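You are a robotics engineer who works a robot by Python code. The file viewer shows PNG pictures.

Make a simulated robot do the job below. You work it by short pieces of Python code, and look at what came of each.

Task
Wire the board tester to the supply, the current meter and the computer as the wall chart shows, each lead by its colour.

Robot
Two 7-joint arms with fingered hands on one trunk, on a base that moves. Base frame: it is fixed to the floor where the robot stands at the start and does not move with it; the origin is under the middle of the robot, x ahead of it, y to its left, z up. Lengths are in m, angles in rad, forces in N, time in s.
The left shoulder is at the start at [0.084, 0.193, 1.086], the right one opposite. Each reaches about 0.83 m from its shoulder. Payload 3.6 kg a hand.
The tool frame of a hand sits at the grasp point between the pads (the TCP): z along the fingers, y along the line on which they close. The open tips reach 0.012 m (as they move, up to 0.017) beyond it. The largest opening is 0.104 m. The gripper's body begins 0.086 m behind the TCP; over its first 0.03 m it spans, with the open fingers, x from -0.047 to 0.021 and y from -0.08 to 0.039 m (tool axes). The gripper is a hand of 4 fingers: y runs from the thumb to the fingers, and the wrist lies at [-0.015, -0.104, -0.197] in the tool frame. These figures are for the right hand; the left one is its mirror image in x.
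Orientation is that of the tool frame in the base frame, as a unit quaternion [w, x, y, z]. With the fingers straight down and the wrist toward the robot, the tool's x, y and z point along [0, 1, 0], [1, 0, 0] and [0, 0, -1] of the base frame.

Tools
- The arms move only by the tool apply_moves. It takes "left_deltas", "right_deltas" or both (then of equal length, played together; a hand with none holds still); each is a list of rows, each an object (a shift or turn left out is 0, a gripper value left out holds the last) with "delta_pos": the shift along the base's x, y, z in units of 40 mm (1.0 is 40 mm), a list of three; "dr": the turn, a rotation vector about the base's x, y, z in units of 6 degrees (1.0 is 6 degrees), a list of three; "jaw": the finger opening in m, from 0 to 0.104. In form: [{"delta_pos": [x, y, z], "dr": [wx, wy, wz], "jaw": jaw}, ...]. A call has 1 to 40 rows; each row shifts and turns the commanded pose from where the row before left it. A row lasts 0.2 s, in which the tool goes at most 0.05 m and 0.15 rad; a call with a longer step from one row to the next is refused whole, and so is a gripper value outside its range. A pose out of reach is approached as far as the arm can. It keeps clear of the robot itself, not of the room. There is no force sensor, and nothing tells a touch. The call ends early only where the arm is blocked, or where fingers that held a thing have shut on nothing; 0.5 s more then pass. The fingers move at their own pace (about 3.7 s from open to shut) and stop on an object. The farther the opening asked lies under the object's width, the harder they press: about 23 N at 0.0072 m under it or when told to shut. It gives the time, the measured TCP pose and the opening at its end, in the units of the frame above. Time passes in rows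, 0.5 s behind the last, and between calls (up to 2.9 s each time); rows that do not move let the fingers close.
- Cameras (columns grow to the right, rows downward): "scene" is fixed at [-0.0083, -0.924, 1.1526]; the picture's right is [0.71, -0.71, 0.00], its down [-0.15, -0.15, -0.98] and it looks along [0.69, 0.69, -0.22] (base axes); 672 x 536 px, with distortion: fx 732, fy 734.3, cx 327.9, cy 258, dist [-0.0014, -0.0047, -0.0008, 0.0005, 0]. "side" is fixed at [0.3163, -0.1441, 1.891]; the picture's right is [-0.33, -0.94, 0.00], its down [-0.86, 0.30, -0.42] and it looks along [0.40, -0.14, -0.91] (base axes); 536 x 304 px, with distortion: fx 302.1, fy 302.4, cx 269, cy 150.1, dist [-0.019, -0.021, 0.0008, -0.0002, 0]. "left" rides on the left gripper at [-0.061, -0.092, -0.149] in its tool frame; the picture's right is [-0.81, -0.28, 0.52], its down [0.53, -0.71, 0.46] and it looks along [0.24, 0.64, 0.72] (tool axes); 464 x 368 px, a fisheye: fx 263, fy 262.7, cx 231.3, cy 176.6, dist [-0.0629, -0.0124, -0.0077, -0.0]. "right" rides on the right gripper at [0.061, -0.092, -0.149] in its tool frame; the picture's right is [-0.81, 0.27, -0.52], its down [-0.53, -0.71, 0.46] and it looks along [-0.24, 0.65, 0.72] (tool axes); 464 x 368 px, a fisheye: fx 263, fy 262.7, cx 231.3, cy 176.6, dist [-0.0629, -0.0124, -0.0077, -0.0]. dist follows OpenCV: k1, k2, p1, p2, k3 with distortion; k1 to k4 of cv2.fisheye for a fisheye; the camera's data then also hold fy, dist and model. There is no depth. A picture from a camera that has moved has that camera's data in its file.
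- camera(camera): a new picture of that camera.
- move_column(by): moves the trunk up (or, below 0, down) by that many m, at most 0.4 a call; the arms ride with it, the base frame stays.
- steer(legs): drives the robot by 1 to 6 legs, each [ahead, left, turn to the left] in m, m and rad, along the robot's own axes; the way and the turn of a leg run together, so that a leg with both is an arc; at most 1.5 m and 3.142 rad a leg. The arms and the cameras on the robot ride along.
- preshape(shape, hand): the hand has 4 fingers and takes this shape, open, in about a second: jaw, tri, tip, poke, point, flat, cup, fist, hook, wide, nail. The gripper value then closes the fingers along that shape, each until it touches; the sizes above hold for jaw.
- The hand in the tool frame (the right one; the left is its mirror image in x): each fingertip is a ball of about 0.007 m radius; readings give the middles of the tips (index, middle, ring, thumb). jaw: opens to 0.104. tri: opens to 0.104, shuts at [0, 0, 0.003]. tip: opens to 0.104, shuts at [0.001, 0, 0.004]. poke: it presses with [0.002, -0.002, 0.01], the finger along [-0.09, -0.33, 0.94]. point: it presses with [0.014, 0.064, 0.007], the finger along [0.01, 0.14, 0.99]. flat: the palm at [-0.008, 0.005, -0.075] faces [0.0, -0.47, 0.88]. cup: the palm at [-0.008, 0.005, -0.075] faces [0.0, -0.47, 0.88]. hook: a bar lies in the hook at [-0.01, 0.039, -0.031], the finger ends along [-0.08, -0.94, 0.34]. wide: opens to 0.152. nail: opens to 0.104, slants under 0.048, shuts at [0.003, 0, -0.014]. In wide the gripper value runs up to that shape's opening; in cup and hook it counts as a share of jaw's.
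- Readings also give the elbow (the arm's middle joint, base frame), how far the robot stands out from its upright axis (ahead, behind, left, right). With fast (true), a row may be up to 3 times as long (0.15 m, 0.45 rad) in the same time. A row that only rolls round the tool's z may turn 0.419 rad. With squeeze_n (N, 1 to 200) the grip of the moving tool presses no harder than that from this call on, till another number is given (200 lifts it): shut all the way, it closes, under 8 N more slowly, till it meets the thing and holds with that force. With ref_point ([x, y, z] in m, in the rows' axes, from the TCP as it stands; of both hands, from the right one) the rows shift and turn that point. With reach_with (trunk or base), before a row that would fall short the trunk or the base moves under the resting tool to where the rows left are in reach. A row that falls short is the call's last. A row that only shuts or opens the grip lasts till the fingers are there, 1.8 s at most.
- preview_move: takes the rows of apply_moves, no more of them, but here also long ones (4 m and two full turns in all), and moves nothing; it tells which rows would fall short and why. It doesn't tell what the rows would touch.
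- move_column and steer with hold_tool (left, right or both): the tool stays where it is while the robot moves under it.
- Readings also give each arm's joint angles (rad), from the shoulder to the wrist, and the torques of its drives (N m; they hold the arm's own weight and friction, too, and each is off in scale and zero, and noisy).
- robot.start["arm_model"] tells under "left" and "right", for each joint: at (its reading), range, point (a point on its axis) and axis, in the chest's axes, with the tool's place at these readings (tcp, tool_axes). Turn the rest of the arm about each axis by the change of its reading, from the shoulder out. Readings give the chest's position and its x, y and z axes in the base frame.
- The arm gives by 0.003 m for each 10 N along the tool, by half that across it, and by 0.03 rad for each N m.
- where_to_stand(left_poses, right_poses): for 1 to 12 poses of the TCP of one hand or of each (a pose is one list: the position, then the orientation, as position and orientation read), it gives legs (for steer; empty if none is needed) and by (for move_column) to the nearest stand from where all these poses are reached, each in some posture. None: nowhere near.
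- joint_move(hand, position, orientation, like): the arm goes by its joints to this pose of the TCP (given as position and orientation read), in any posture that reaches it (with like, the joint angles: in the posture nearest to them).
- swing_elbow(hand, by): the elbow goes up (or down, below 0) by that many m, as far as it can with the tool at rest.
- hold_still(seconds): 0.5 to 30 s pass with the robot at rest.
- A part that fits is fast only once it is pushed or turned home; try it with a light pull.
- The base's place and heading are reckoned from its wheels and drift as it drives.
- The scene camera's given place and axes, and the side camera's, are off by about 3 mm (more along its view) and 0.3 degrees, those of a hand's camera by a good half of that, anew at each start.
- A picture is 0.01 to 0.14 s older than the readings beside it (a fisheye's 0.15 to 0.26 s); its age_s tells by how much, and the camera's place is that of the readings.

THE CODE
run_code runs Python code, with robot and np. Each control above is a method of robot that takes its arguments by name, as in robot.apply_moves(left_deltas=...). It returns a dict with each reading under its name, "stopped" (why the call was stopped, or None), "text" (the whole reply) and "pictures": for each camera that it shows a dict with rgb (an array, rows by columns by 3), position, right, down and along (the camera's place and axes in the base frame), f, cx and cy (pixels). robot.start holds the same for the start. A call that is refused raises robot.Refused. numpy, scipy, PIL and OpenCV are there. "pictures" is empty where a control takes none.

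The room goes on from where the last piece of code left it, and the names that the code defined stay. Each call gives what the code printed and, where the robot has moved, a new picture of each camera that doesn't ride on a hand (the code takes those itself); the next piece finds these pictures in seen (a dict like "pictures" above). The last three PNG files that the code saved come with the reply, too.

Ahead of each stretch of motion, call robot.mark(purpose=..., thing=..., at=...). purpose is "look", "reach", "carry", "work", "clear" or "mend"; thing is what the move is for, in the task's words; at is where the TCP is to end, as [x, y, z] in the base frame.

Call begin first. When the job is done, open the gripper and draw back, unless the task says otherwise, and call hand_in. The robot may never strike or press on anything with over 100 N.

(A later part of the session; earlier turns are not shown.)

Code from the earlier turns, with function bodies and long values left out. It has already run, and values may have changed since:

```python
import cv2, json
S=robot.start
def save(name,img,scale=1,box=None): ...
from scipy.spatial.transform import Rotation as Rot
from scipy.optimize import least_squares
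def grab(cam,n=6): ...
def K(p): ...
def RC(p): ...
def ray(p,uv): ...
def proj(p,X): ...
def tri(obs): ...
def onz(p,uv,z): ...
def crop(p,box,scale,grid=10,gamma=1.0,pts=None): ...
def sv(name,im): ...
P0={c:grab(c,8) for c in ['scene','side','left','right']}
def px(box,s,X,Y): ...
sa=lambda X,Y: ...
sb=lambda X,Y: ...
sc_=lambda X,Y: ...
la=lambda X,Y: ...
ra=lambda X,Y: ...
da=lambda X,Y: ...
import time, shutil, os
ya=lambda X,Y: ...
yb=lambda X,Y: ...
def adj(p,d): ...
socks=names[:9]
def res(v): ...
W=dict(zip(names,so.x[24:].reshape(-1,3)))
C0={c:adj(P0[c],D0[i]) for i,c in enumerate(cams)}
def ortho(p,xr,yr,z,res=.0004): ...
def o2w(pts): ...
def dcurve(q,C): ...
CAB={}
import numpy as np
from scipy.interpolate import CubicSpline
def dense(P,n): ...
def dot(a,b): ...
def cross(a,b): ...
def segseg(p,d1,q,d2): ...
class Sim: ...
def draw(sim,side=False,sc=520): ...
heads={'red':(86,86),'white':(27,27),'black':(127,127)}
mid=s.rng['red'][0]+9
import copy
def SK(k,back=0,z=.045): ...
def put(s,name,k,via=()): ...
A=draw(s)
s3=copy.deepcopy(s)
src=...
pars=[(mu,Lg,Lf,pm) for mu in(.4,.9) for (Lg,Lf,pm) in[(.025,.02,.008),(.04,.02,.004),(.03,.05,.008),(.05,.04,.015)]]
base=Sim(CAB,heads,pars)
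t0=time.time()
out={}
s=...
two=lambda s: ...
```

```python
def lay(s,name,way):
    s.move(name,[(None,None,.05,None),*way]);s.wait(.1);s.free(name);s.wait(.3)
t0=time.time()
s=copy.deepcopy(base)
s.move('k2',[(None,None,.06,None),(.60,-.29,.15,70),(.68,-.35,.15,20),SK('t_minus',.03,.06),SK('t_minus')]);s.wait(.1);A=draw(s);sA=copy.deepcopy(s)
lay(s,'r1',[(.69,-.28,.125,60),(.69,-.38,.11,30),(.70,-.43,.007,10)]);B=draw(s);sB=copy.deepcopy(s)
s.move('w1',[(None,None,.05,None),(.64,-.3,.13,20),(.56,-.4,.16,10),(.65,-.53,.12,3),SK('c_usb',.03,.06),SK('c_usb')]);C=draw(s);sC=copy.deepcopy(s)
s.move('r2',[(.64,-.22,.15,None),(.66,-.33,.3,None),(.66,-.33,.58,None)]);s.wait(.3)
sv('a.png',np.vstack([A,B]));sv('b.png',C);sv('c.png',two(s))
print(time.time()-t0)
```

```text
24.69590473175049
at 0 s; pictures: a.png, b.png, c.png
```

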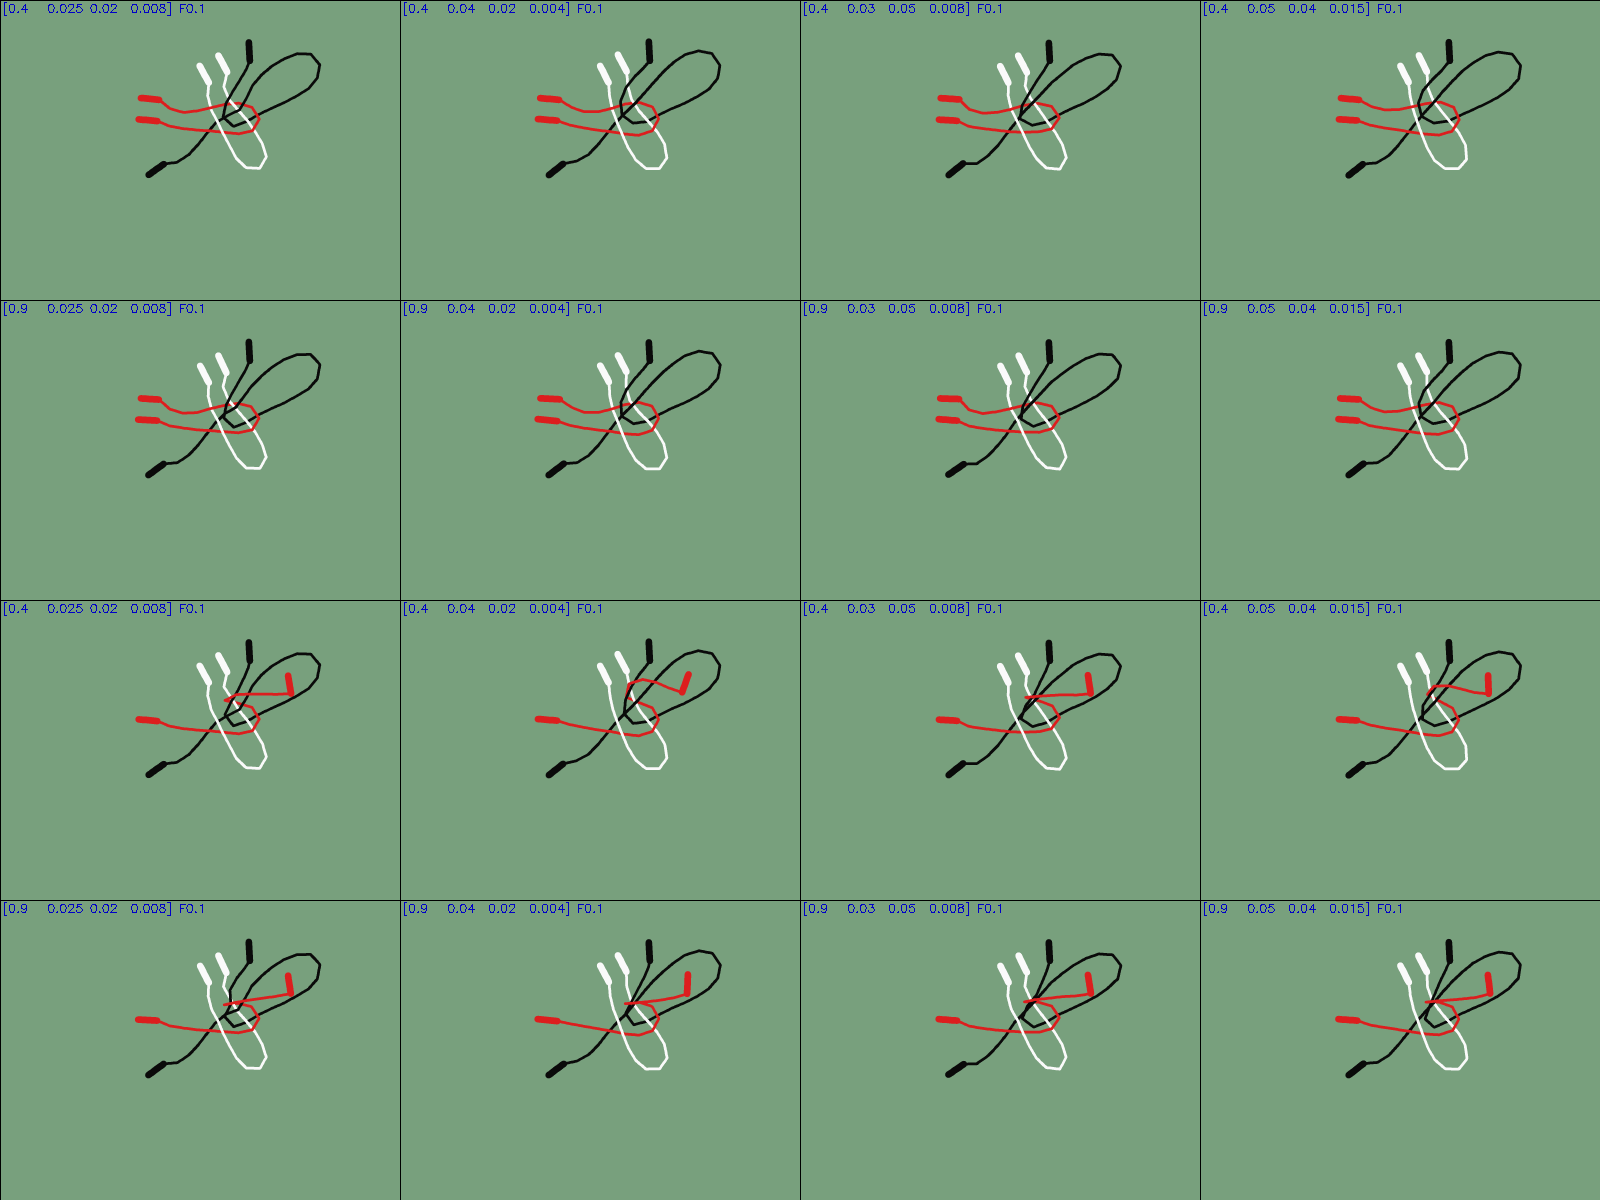

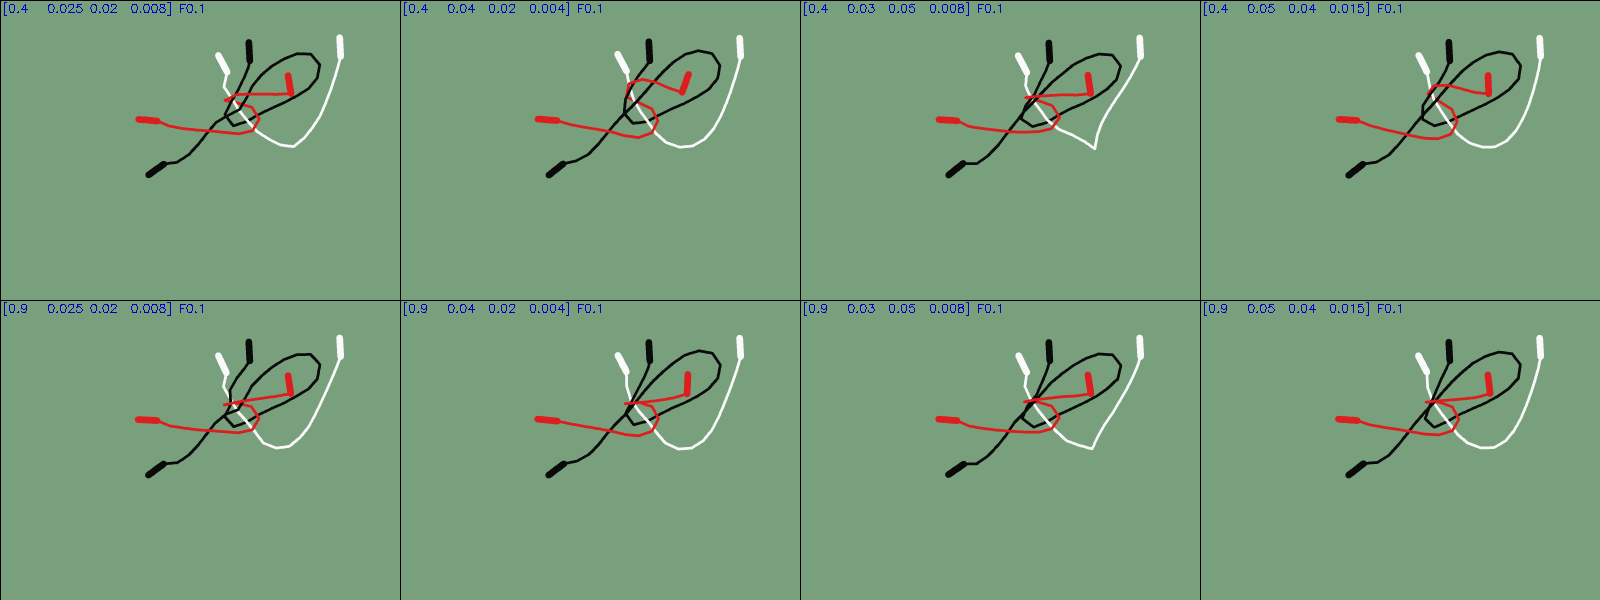

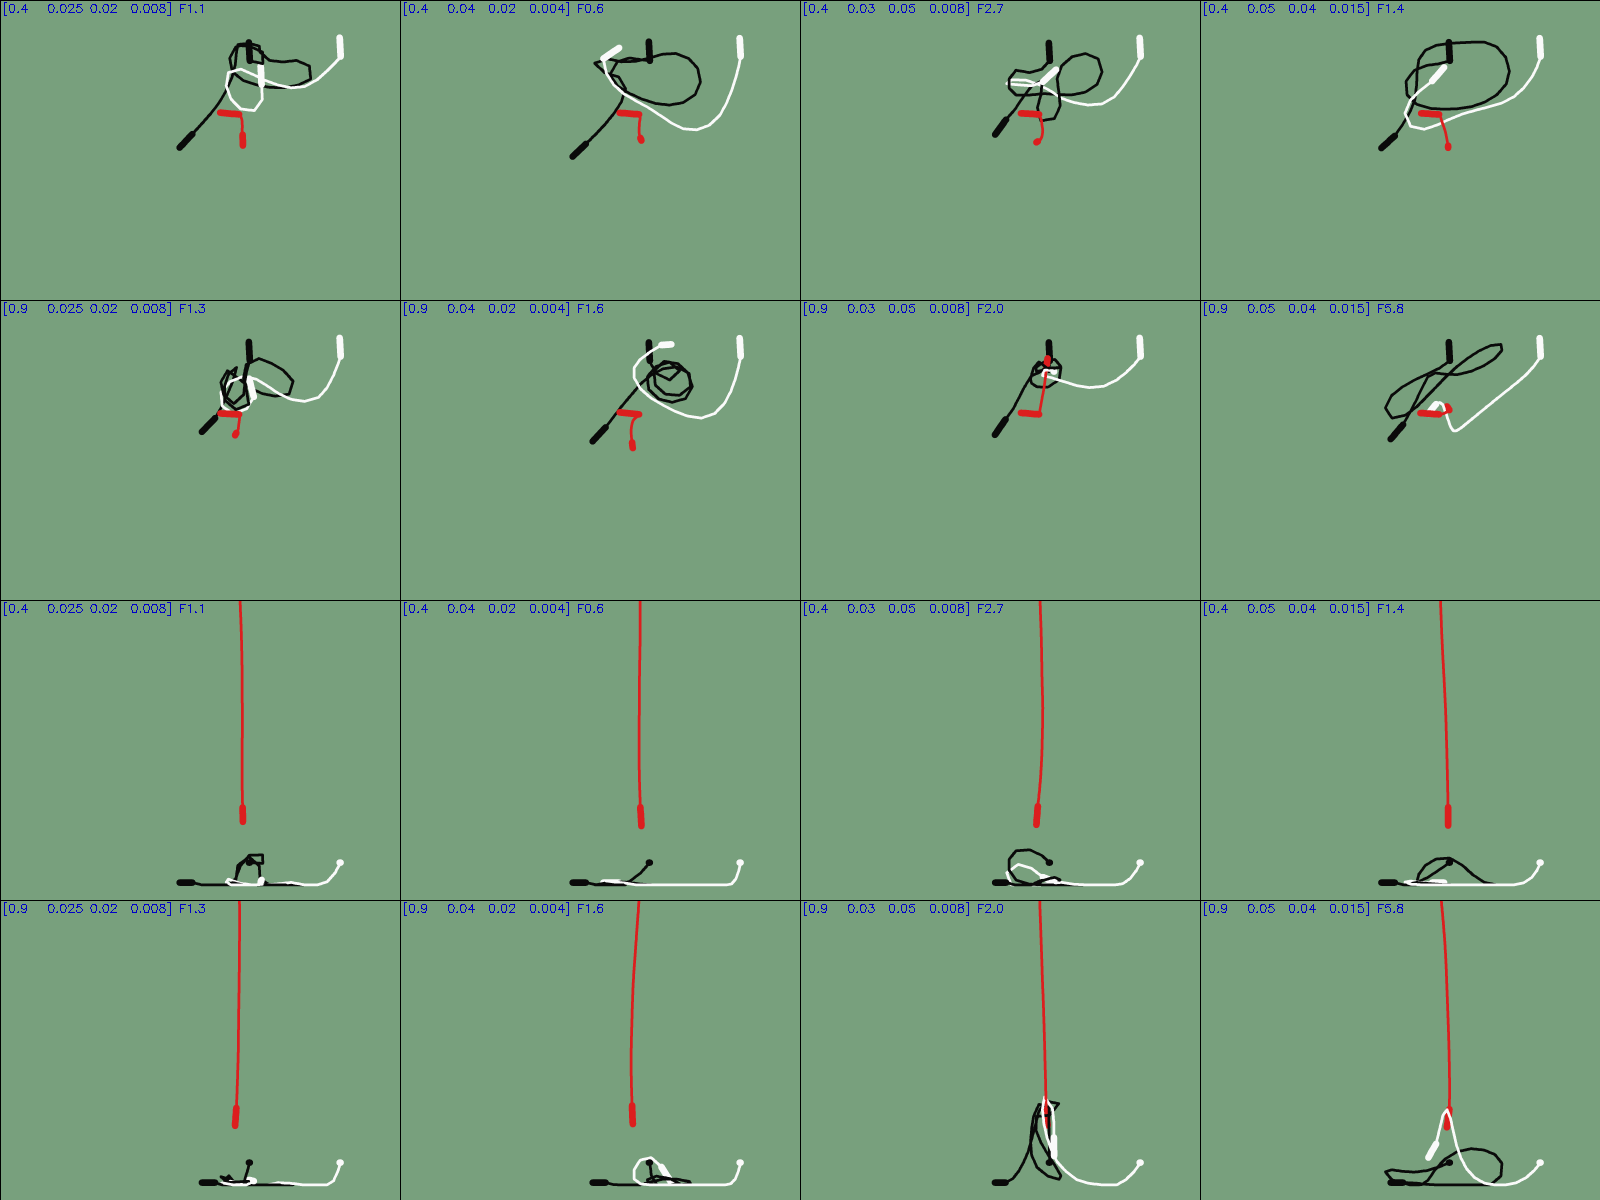

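```python
t0=time.time()
s=copy.deepcopy(sC)
lay(s,'r2',[(.64,-.30,.2,60),(.63,-.47,.17,10),(.61,-.58,.007,-20)]);A=draw(s);sD=copy.deepcopy(s)
s.move('r1',[(None,None,.05,None),(.69,-.36,.12,10),(.68,-.2,.15,10),(.66,-.05,.25,10),(.66,-.05,.52,10)]);s.wait(.3);o1=s
s=copy.deepcopy(sC)
lay(s,'r1',[(.69,-.38,.11,30),(.69,-.28,.125,60),(.688,-.176,.007,86)]);B=draw(s)
s.move('r2',[(.64,-.22,.15,None),(.66,-.35,.28,None),(.66,-.35,.52,None)]);s.wait(.3);o2=s
sm=lambda im:cv2.resize(im,None,fx=.8,fy=.8,interpolation=cv2.INTER_AREA)
sv('a.png',sm(np.vstack([A,B])));sv('b.png',sm(two(o1)));sv('c.png',sm(two(o2)))
```

```text
at 0 s; pictures: a.png, b.png, c.png
```

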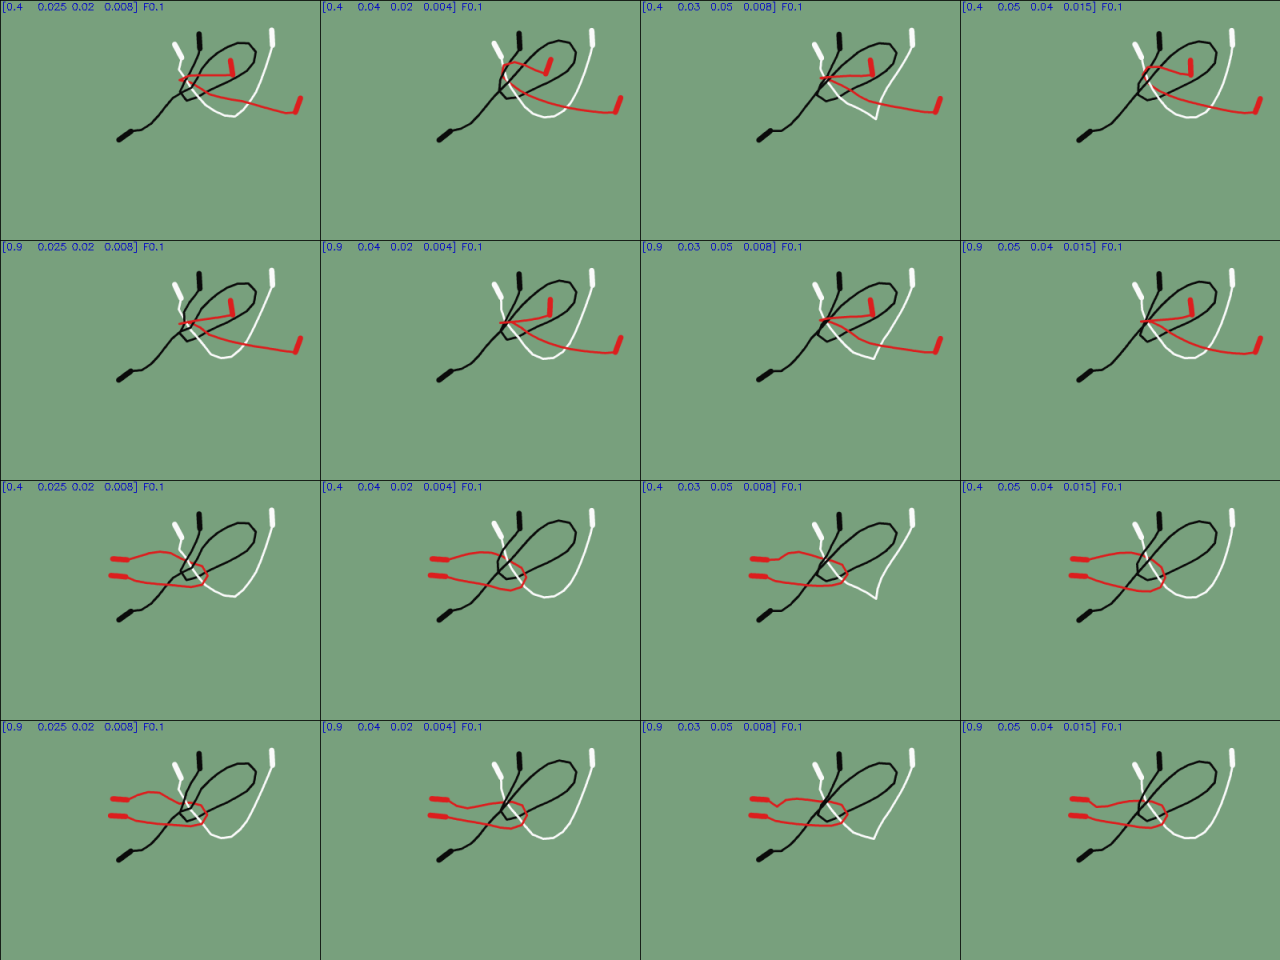

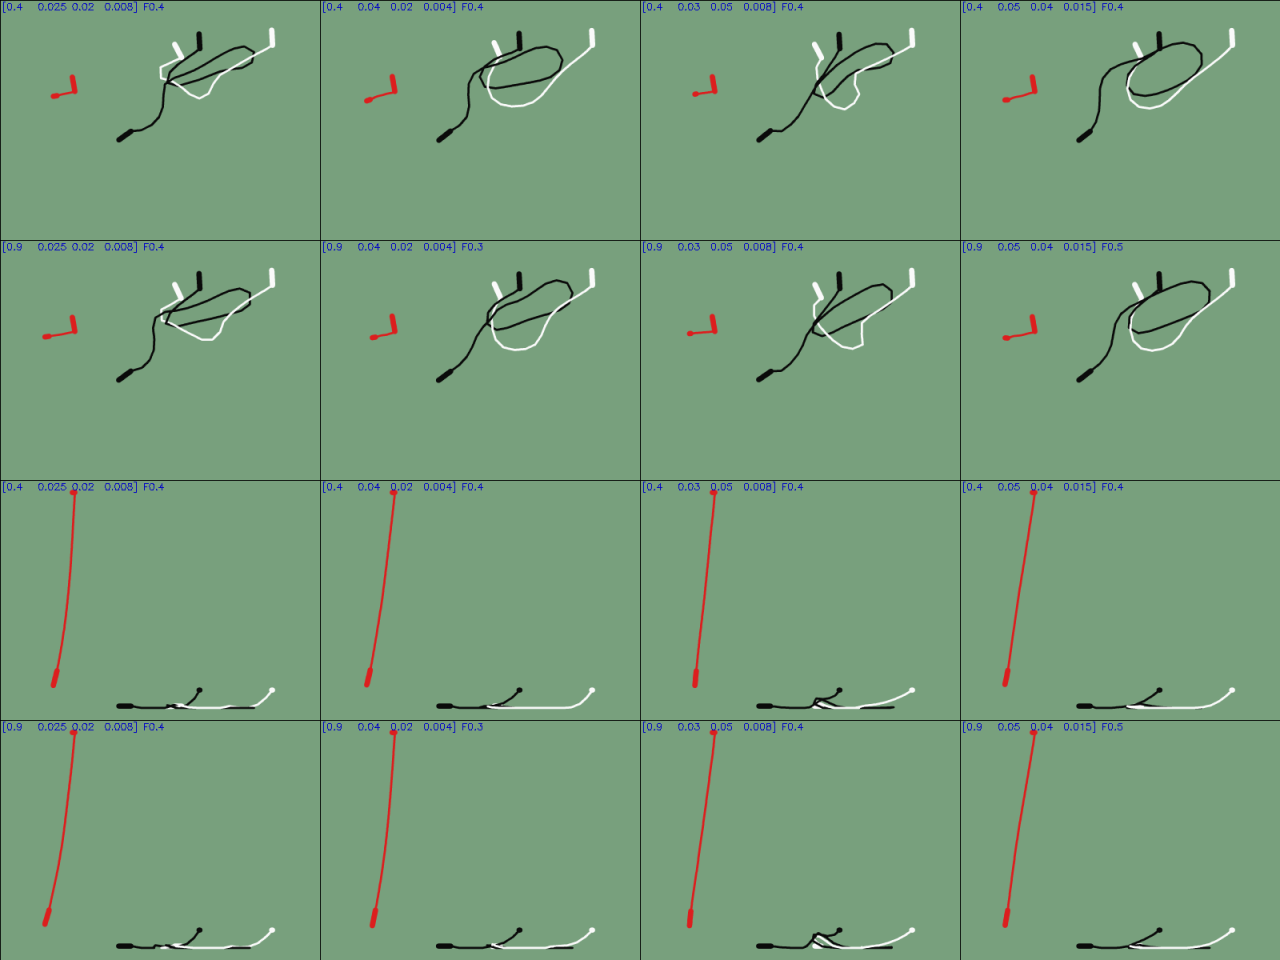

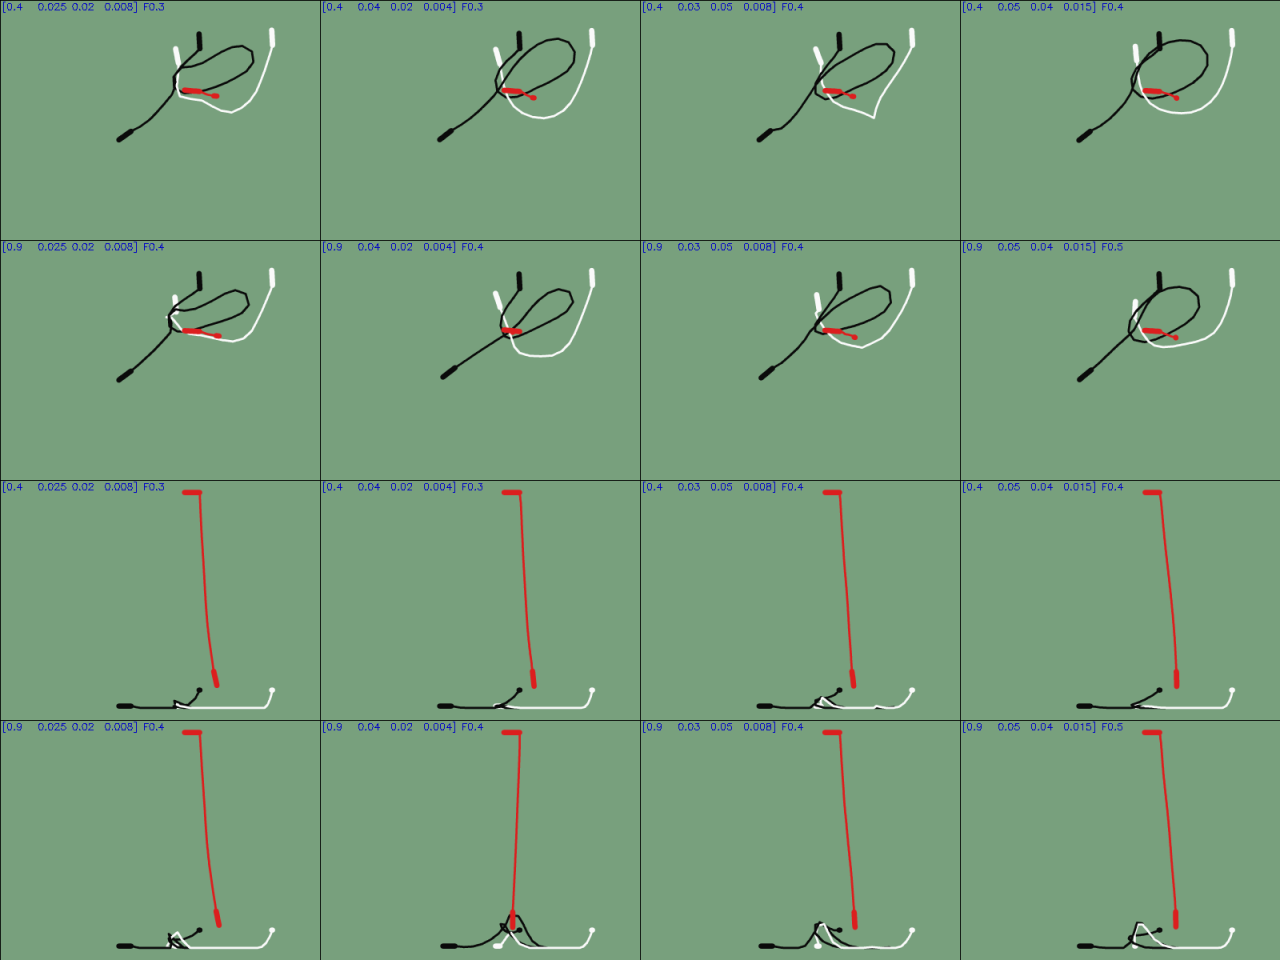

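```python
s=copy.deepcopy(sA)
nd=s.rng['white'][0]+1+4;print(s.X()[0,nd])
s.move(nd,[(.64,-.285,.06,0),(.63,-.28,.15,0),(.56,-.28,.13,0),(.46,-.30,.01,0)],.15);s.wait(.1);s.free(nd);s.wait(.3);A=draw(s);sE=copy.deepcopy(s)
s.move('r2',[(None,None,.05,None),(.64,-.3,.18,None),(.63,-.48,.2,None),(.62,-.55,.3,None),(.62,-.5,.5,None)]);s.wait(.3);o1=copy.deepcopy(s)
s.move('r2',[(.66,0.02,.5,None),(.66,.02,.42,None),(.62,-.05,.25,None),(.62,-.12,.1,30),SK('m_in',.03,.06),SK('m_in')]);B=draw(s)
s.move('w1',[(None,None,.05,None),(.52,-.40,.2,None),(.52,-.45,.35,None),(.58,-.5,.5,None)]);s.wait(.3);o2=s
sv('a.png',sm(np.vstack([A,B])));sv('b.png',sm(two(o1)));sv('c.png',sm(two(o2)))
```

```text
[ 0.622  -0.2997  0.0064]
at 0 s; pictures: a.png, b.png, c.png
```

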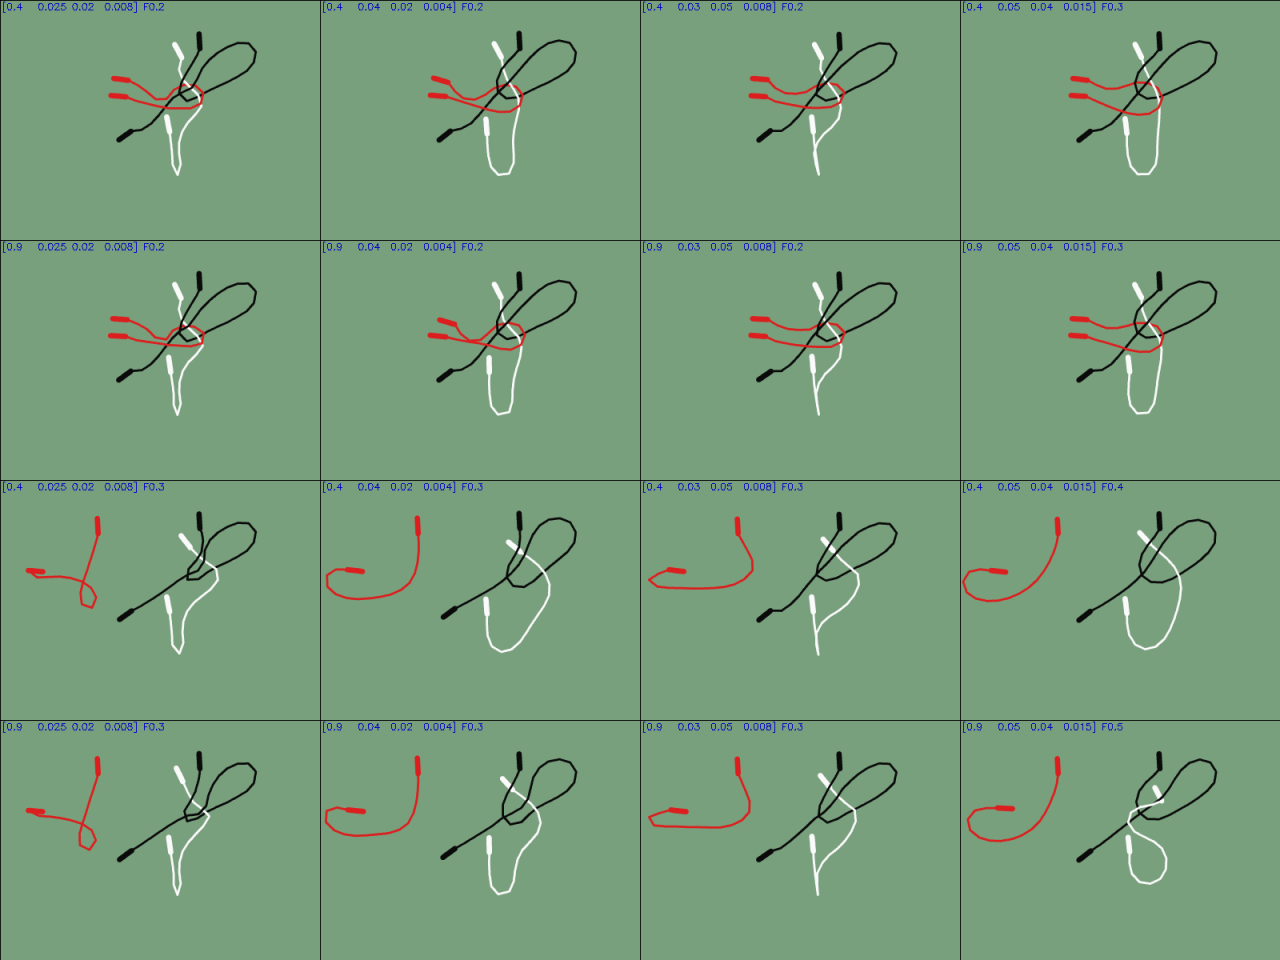

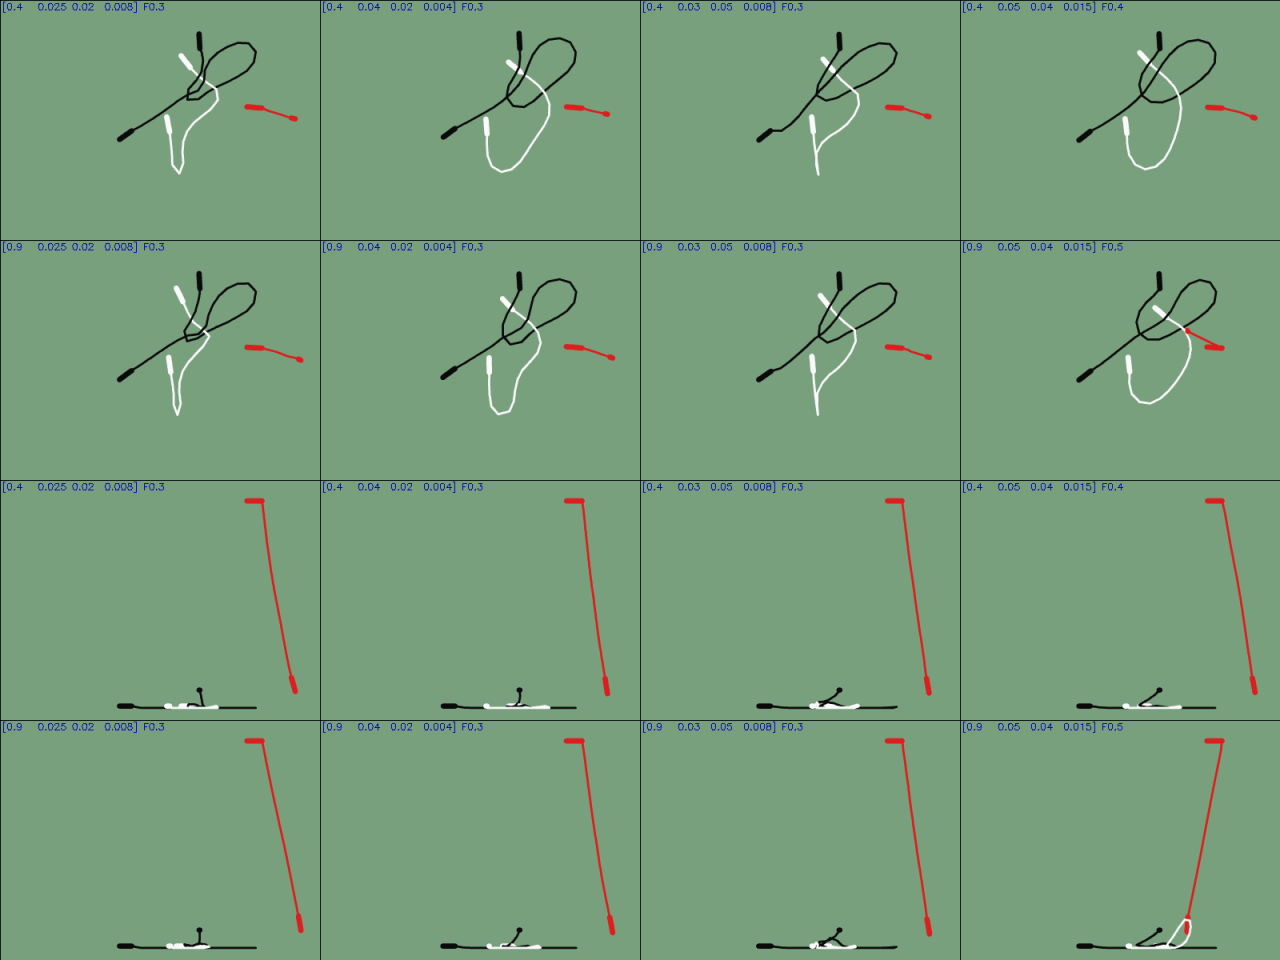

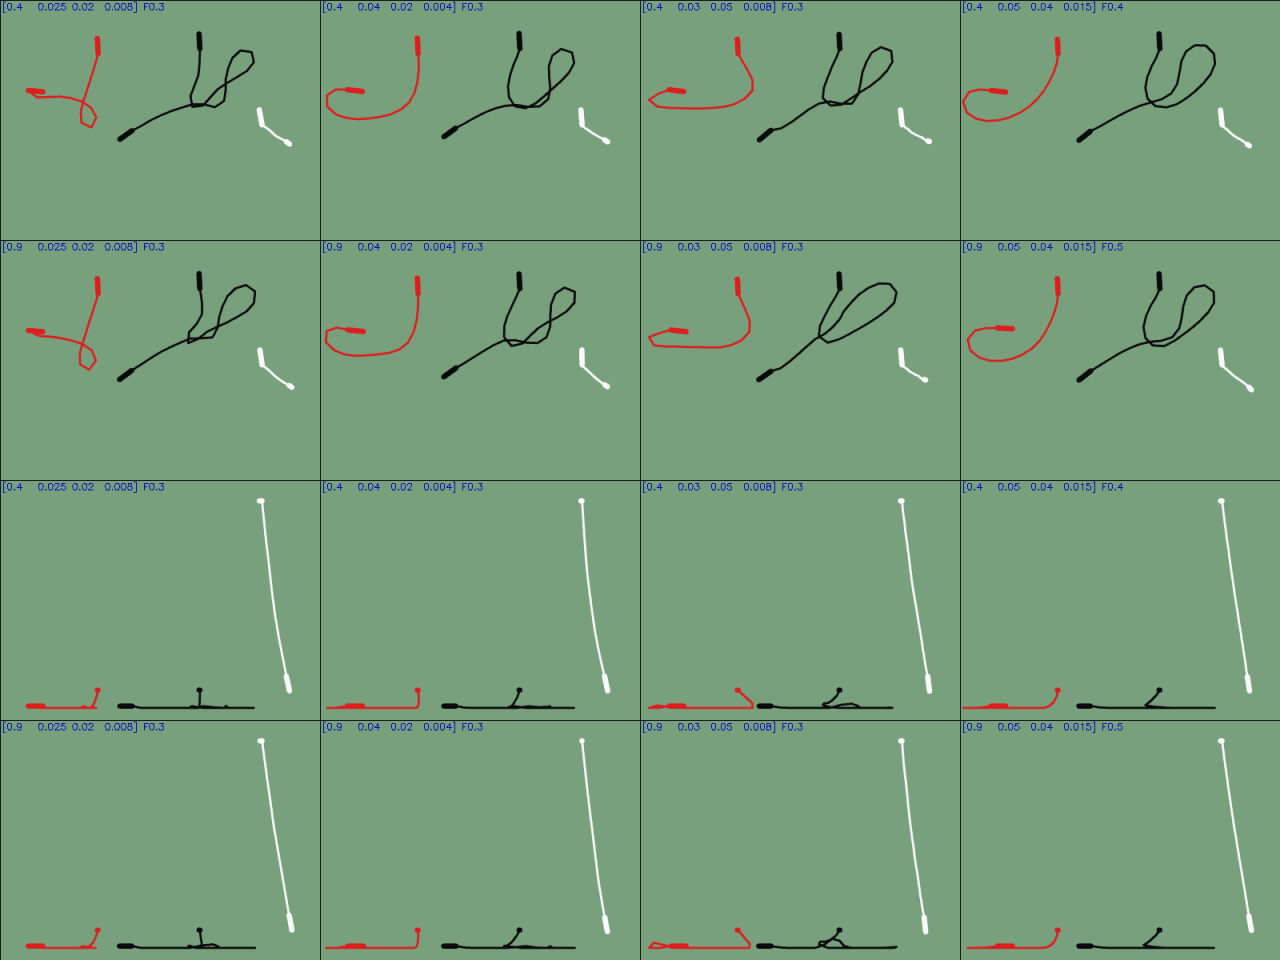

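```python
AM=S['arm_model']
def fk(q,hand='right'):
    m=AM[hand];R=np.eye(3);t=np.zeros(3);pts=[]
    for i in range(7):
        a=np.array(m['axis'][i]);a=a/np.linalg.norm(a);p=np.array(m['point'][i]);pts.append(R@p+t)
        Ri=Rot.from_rotvec(a*(q[i]-m['at'][i])).as_matrix();t=R@(p-Ri@p)+t;R=R@Ri
    return R@np.array(m['tcp'])+t,R@np.array(m['tool_axes']).T,np.array(pts)
def chest(st): return np.array(st['chest position']),np.array(st['chest axes']).T
def Q2R(q): return Rot.from_quat([q[1],q[2],q[3],q[0]]).as_matrix()
def R2Q(R): q=Rot.from_matrix(R).as_quat();return [q[3],q[0],q[1],q[2]]
cp,cR=chest(S)
p,R_,pts=fk(S['right_joint angles']);print(cp+cR@p,cR@R_,cp+pts@cR.T)
def grip(head,tilt=20,roll=0):
    # right hand: plug axis (heading) = x cos t + z sin t
    h=np.radians(head);a=np.array([np.cos(h),np.sin(h),0]);d=np.array([0,0,-1.]);t=np.radians(tilt)
    x=a*np.cos(t)-d*np.sin(t);z=a*np.sin(t)+d*np.cos(t)
    return Rot.from_rotvec(a*np.radians(roll)).as_matrix()@np.array([x,np.cross(z,x),z]).T
def ik(p,R,q0,ch,hand='right'):
    cp,cR=ch;pc=cR.T@(np.array(p)-cp);Rc=cR.T@R;rg=np.array(AM[hand]['range'])
    def f(q):
        a,b,_=fk(q,hand);return np.r_[(a-pc)*10,Rot.from_matrix(Rc.T@b).as_rotvec()*2,(q-q0)*.02]
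    r=least_squares(f,np.clip(q0,rg[:,0]+.021,rg[:,1]-.021),bounds=(rg[:,0]+.02,rg[:,1]-.02),max_nfev=60)
    return r.x,np.linalg.norm(r.fun[:6]),cp+fk(r.x,hand)[2]@cR.T
def chat(dx,dy,th=0):
    Rz=Rot.from_rotvec([0,0,th]).as_matrix();return Rz@cp+[dx,dy,0],Rz@cR
HD=2.72;AX=np.array([np.cos(np.radians(HD)),np.sin(np.radians(HD)),0])
poses={'k2':([.52,-.19,.812],grip(127)),'cord':([.64,-.29,.812],grip(22,10)),'r2':([.65,-.15,.812],grip(86)),'y':([.5,-.42,.812],grip(101))}
for k in socks[:8]: poses[k]=(W[k]-.02*AX,grip(HD))
for k,(p,R_) in poses.items():
    print(k,robot.where_to_stand(right_poses=[list(map(float,list(p)+R2Q(R_)))])['text'].replace('\n',' '))
print([onz(C0['side'],uv,.8) for uv in [da(245,1122),da(1315,672)]],onz(C0['scene'],(9,341),.8),onz(C0['scene'],(370,525),.8))
```

```text
[ 0.3291 -0.4205  1.0733] [[-0.0002  1.0001  0.0011]
 [ 1.      0.0003  0.0005]
 [ 0.0004  0.0011 -1.0001]] [[ 0.0841 -0.1238  1.0859]
 [ 0.0841 -0.1918  1.0859]
 [ 0.0327 -0.2576  1.1283]
 [-0.0629 -0.4231  1.2378]
 [ 0.029  -0.4433  1.2597]
 [ 0.2244 -0.4356  1.2704]
 [ 0.2576 -0.4356  1.2265]]
k2 legs: [] by: 0.0
cord legs: [] by: 0.0
r2 legs: [] by: 0.0
y legs: [] by: 0.0
s_minus legs: [[0.15, 0.225, 0.0]] by: 0.0
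s_plus legs: [[0.15, 0.15, 0.0]] by: 0.0
m_in legs: [[0.15, 0.075, 0.0]] by: 0.0
m_out legs: [[0.15, 0.0, 0.0]] by: 0.0
t_plus legs: [[0.15, 0.0, 0.0]] by: 0.0
t_minus legs: [[0.15, 0.0, 0.0]] by: 0.0
t_data legs: [[0.15, 0.0, 0.0]] by: 0.0
c_usb legs: [[0.15, -0.15, 0.0]] by: 0.0
[array([0.3841, 0.1271, 0.8   ]), array([ 0.4173, -0.6807,  0.8   ])] [0.3817 0.1253 0.8   ] [ 0.4068 -0.5583  0.8   ]
at 0 s; pictures: scene, side
```

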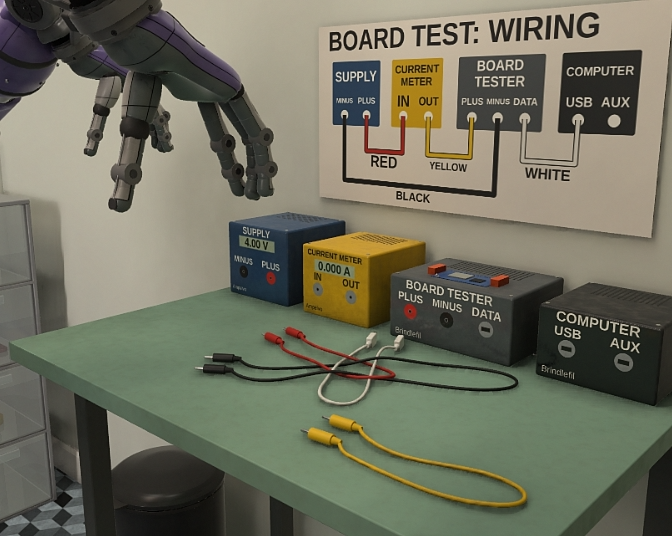

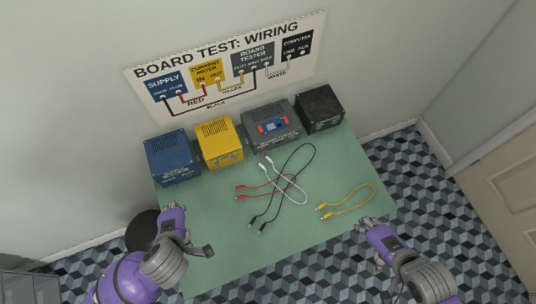

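```python
r25=lambda X,Y:px((0,0),2.5,X,Y)
print('legs',onz(C0['right'],r25(92,520),0),onz(C0['right'],r25(402,702),0))
print('floor seen',[onz(C0['right'],r25(*u),0) for u in [(100,880),(300,915),(100,700),(500,915)]],[onz(C0['side'],u,0) for u in [(230,303),(300,303)]],[onz(C0['left'],r25(*u),0) for u in [(900,915),(1030,880),(1150,730)]])
print('bin',tri([(C0['scene'],(165,465)),(C0['side'],(148,233))])[0])
q0=np.array(S['right_joint angles'])
def path_ik(p0,R0,p1,R1,q,ch,n=12,hand='right'):
    rv=Rot.from_matrix(R1@R0.T).as_rotvec()
    for i in range(1,n+1):
        q,e,pts=ik(np.array(p0)+(np.array(p1)-p0)*i/n,Rot.from_rotvec(rv*i/n).as_matrix()@R0,q,ch,hand)
    return q,e,pts
for st in [(.13,-.05,0),(.13,-.05,-.3),(.12,.25,0),(.12,.25,-.3)]:
    ch=chat(*st);print('stand',st);a,b,_=fk(q0)
    for k,(p,R_) in poses.items():
        q,e,pts=path_ik(ch[0]+ch[1]@a,ch[1]@b,p,R_,q0,ch,6)
        print(' ',k,np.round(q,2),round(e,3),'elbow',np.round(pts[3],2),'wrist',np.round(pts[5],2))
sv('a.png',crop(P0['scene'],(20,0,300,230),5,gamma=.6))
```

```text
legs [0.4741 0.0847 0.    ] [ 0.5174 -0.6241  0.    ]
floor seen [array([-0.1942, -0.2219,  0.    ]), array([ 0.0038, -0.5994,  0.    ]), array([ 0.1855, -0.1085,  0.    ]), array([ 0.1644, -0.9691,  0.    ])] [array([0.3285, 0.0833, 0.    ]), array([ 0.1989, -0.2883,  0.    ])] [array([0.1647, 0.1268, 0.    ]), array([ 0.0664, -0.1245,  0.    ]), array([ 0.1735, -0.4576,  0.    ])]
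bin [0.7558 0.3323 0.3812]
stand (0.13, -0.05, 0)
  k2 [ 1.11  1.25 -0.77  2.31  1.34 -0.88  0.36] 0.0 elbow [ 0.29 -0.53  1.  ] wrist [ 0.49 -0.32  0.99]
  cord [-0.47  2.55  0.61  2.09  1.14 -1.3   2.76] 0.0 elbow [ 0.46 -0.4   1.2 ] wrist [ 0.56 -0.21  1.  ]
  r2 [-0.57  2.4   0.72  2.14  0.58 -0.7   2.16] 0.0 elbow [ 0.45 -0.44  1.16] wrist [ 0.54 -0.22  0.99]
  y [ 1.46  1.89 -1.38  2.08  2.14 -0.45 -0.33] 0.0 elbow [ 0.16 -0.55  1.14] wrist [ 0.41 -0.52  0.99]
  s_minus [-1.13  2.55  1.56  1.93  0.86 -1.32  2.85] 2.093 elbow [ 0.49 -0.39  1.05] wrist [ 0.58 -0.12  1.03]
  s_plus [-1.13  2.55  1.57  1.89  0.86 -1.45  2.81] 1.641 elbow [ 0.49 -0.39  1.05] wrist [ 0.59 -0.12  1.03]
  m_in [-1.11  2.55  1.57  1.8   0.86 -1.63  2.74] 0.972 elbow [ 0.49 -0.39  1.05] wrist [ 0.62 -0.13  1.03]
  m_out [-1.11  2.55  1.57  1.71  0.84 -1.72  2.66] 0.576 elbow [ 0.49 -0.39  1.05] wrist [ 0.64 -0.15  1.03]
  t_plus [-1.06  2.55  1.49  1.49  0.86 -1.74  2.52] 0.008 elbow [ 0.49 -0.39  1.06] wrist [ 0.69 -0.19  1.03]
  t_minus [-0.68  2.55  0.87  1.48  1.19 -1.36  2.61] 0.001 elbow [ 0.48 -0.4   1.15] wrist [ 0.69 -0.25  1.03]
  t_data [-0.55  2.55  0.59  1.44  1.3  -1.14  2.55] 0.0 elbow [ 0.47 -0.4   1.18] wrist [ 0.7  -0.31  1.03]
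  c_usb [-0.52  2.49  0.36  1.24  1.44 -0.87  2.31] 0.0 elbow [ 0.45 -0.42  1.18] wrist [ 0.7  -0.42  1.03]
stand (0.13, -0.05, -0.3)
  k2 [-0.55  2.52  0.69  2.1   1.85 -0.16  0.25] 0.001 elbow [ 0.34 -0.49  1.18] wrist [ 0.49 -0.32  0.99]
  cord [-1.13  2.55  1.48  1.94  0.79 -1.65  2.29] 0.284 elbow [ 0.37 -0.48  1.04] wrist [ 0.53 -0.25  1.01]
  r2 [-1.13  2.55  1.42  1.94  0.77 -0.85  1.54] 0.198 elbow [ 0.37 -0.48  1.04] wrist [ 0.53 -0.25  0.99]
  y [ 1.13  1.34 -0.73  1.97  1.65 -0.84  0.04] 0.0 elbow [ 0.13 -0.56  1.02] wrist [ 0.41 -0.52  0.99]
  s_minus [-1.13  2.55  1.49  2.07  0.74 -1.01  2.76] 3.058 elbow [ 0.37 -0.48  1.04] wrist [ 0.5  -0.23  1.02]
  s_plus [-1.13  2.55  1.51  2.03  0.75 -1.1   2.72] 2.596 elbow [ 0.37 -0.48  1.04] wrist [ 0.51 -0.23  1.02]
  m_in [-1.13  2.55  1.53  1.94  0.75 -1.23  2.64] 1.927 elbow [ 0.37 -0.48  1.05] wrist [ 0.53 -0.25  1.02]
  m_out [-1.13  2.55  1.54  1.87  0.74 -1.31  2.58] 1.543 elbow [ 0.37 -0.48  1.05] wrist [ 0.55 -0.26  1.02]
  t_plus [-1.13  2.55  1.57  1.71  0.73 -1.39  2.45] 0.998 elbow [ 0.37 -0.48  1.05] wrist [ 0.59 -0.29  1.02]
  t_minus [-1.13  2.55  1.57  1.59  0.73 -1.4   2.36] 0.751 elbow [ 0.37 -0.48  1.05] wrist [ 0.61 -0.32  1.02]
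  t_data [-1.12  2.55  1.57  1.46  0.74 -1.37  2.26] 0.547 elbow [ 0.37 -0.48  1.05] wrist [ 0.63 -0.35  1.02]
  c_usb [-1.11  2.55  1.57  1.15  0.77 -1.24  2.04] 0.339 elbow [ 0.37 -0.48  1.05] wrist [ 0.65 -0.44  1.02]
stand (0.12, 0.25, 0)
  k2 [ 1.46  1.62 -1.22  1.5   2.41 -1.07 -0.98] 0.0 elbow [ 0.22 -0.25  1.09] wrist [ 0.49 -0.32  0.99]
  cord [ 1.07  1.33 -0.55  1.65  0.73 -1.3   1.55] 0.0 elbow [ 0.27 -0.24  1.02] wrist [ 0.56 -0.21  1.  ]
  r2 [ 1.08  1.42 -0.67  1.66  1.6  -0.71  0.28] 0.0 elbow [ 0.26 -0.25  1.04] wrist [ 0.54 -0.22  0.99]
  y [ 1.67  1.29 -1.3   0.2   2.44 -1.51 -1.27] 0.128 elbow [ 0.31 -0.23  1.04] wrist [ 0.41 -0.5   1.  ]
  s_minus [-1.11  2.55  1.57  1.64  0.83 -1.77  2.6 ] 0.291 elbow [ 0.48 -0.09  1.05] wrist [0.65 0.14 1.03]
  s_plus [-0.91  2.55  1.26  1.51  1.   -1.64  2.6 ] 0.002 elbow [ 0.48 -0.09  1.1 ] wrist [0.67 0.11 1.03]
  m_in [-0.54  2.55  0.59  1.47  1.3  -1.15  2.58] 0.0 elbow [ 0.46 -0.1   1.18] wrist [ 0.68 -0.    1.03]
  m_out [-0.48  2.54  0.38  1.37  1.4  -0.95  2.46] 0.0 elbow [ 0.45 -0.11  1.19] wrist [ 0.68 -0.07  1.03]
  t_plus [-0.57  2.43  0.34  1.06  1.54 -0.79  2.11] 0.0 elbow [ 0.44 -0.14  1.16] wrist [ 0.69 -0.19  1.03]
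  t_minus [-0.72  2.41  0.39  0.75  1.76 -0.73  1.78] 0.001 elbow [ 0.44 -0.14  1.12] wrist [ 0.69 -0.25  1.03]
  t_data [-1.02  2.45  0.57  0.2   2.09 -0.75  1.31] 0.109 elbow [ 0.45 -0.13  1.05] wrist [ 0.68 -0.3   1.02]
  c_usb [-1.05  2.34  0.31  0.19  2.39 -0.5   1.23] 0.737 elbow [ 0.43 -0.16  1.04] wrist [ 0.63 -0.36  1.01]
stand (0.12, 0.25, -0.3)
  k2 [ 1.42  1.04 -0.76  1.35  1.88 -1.39 -0.72] 0.0 elbow [ 0.2  -0.25  0.98] wrist [ 0.49 -0.32  0.99]
  cord [-0.51  2.54  0.38  1.44  1.29 -0.66  1.99] 0.0 elbow [ 0.33 -0.19  1.18] wrist [ 0.56 -0.21  1.  ]
  r2 [-0.69  2.29  0.77  1.46  2.27 -0.36  0.01] 0.001 elbow [ 0.29 -0.23  1.13] wrist [ 0.54 -0.22  0.99]
  y [ 1.84  0.88 -0.8   0.2   1.73 -1.49 -1.16] 0.182 elbow [ 0.28 -0.24  1.04] wrist [ 0.4 -0.5  1. ]
  s_minus [-1.13  2.55  1.55  1.82  0.74 -1.36  2.53] 1.266 elbow [ 0.36 -0.18  1.05] wrist [0.55 0.03 1.02]
  s_plus [-1.13  2.55  1.57  1.71  0.73 -1.41  2.44] 0.941 elbow [ 0.36 -0.18  1.05] wrist [0.58 0.01 1.02]
  m_in [-1.12  2.55  1.57  1.48  0.74 -1.39  2.27] 0.537 elbow [ 0.36 -0.18  1.05] wrist [ 0.61 -0.05  1.02]
  m_out [-1.11  2.55  1.57  1.3   0.75 -1.32  2.14] 0.372 elbow [ 0.36 -0.18  1.05] wrist [ 0.63 -0.1   1.02]
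  t_plus [-1.1   2.55  1.57  0.97  0.81 -1.12  1.9 ] 0.3 elbow [ 0.36 -0.18  1.05] wrist [ 0.65 -0.19  1.02]
  t_minus [-1.11  2.55  1.57  0.78  0.86 -0.98  1.76] 0.382 elbow [ 0.36 -0.18  1.05] wrist [ 0.64 -0.24  1.02]
  t_data [-1.12  2.55  1.57  0.61  0.91 -0.83  1.64] 0.545 elbow [ 0.36 -0.18  1.05] wrist [ 0.62 -0.29  1.01]
  c_usb [-1.13  2.55  1.51  0.37  1.02 -0.59  1.49] 1.047 elbow [ 0.36 -0.18  1.04] wrist [ 0.59 -0.35  1.  ]
at 0 s; pictures: a.png
```

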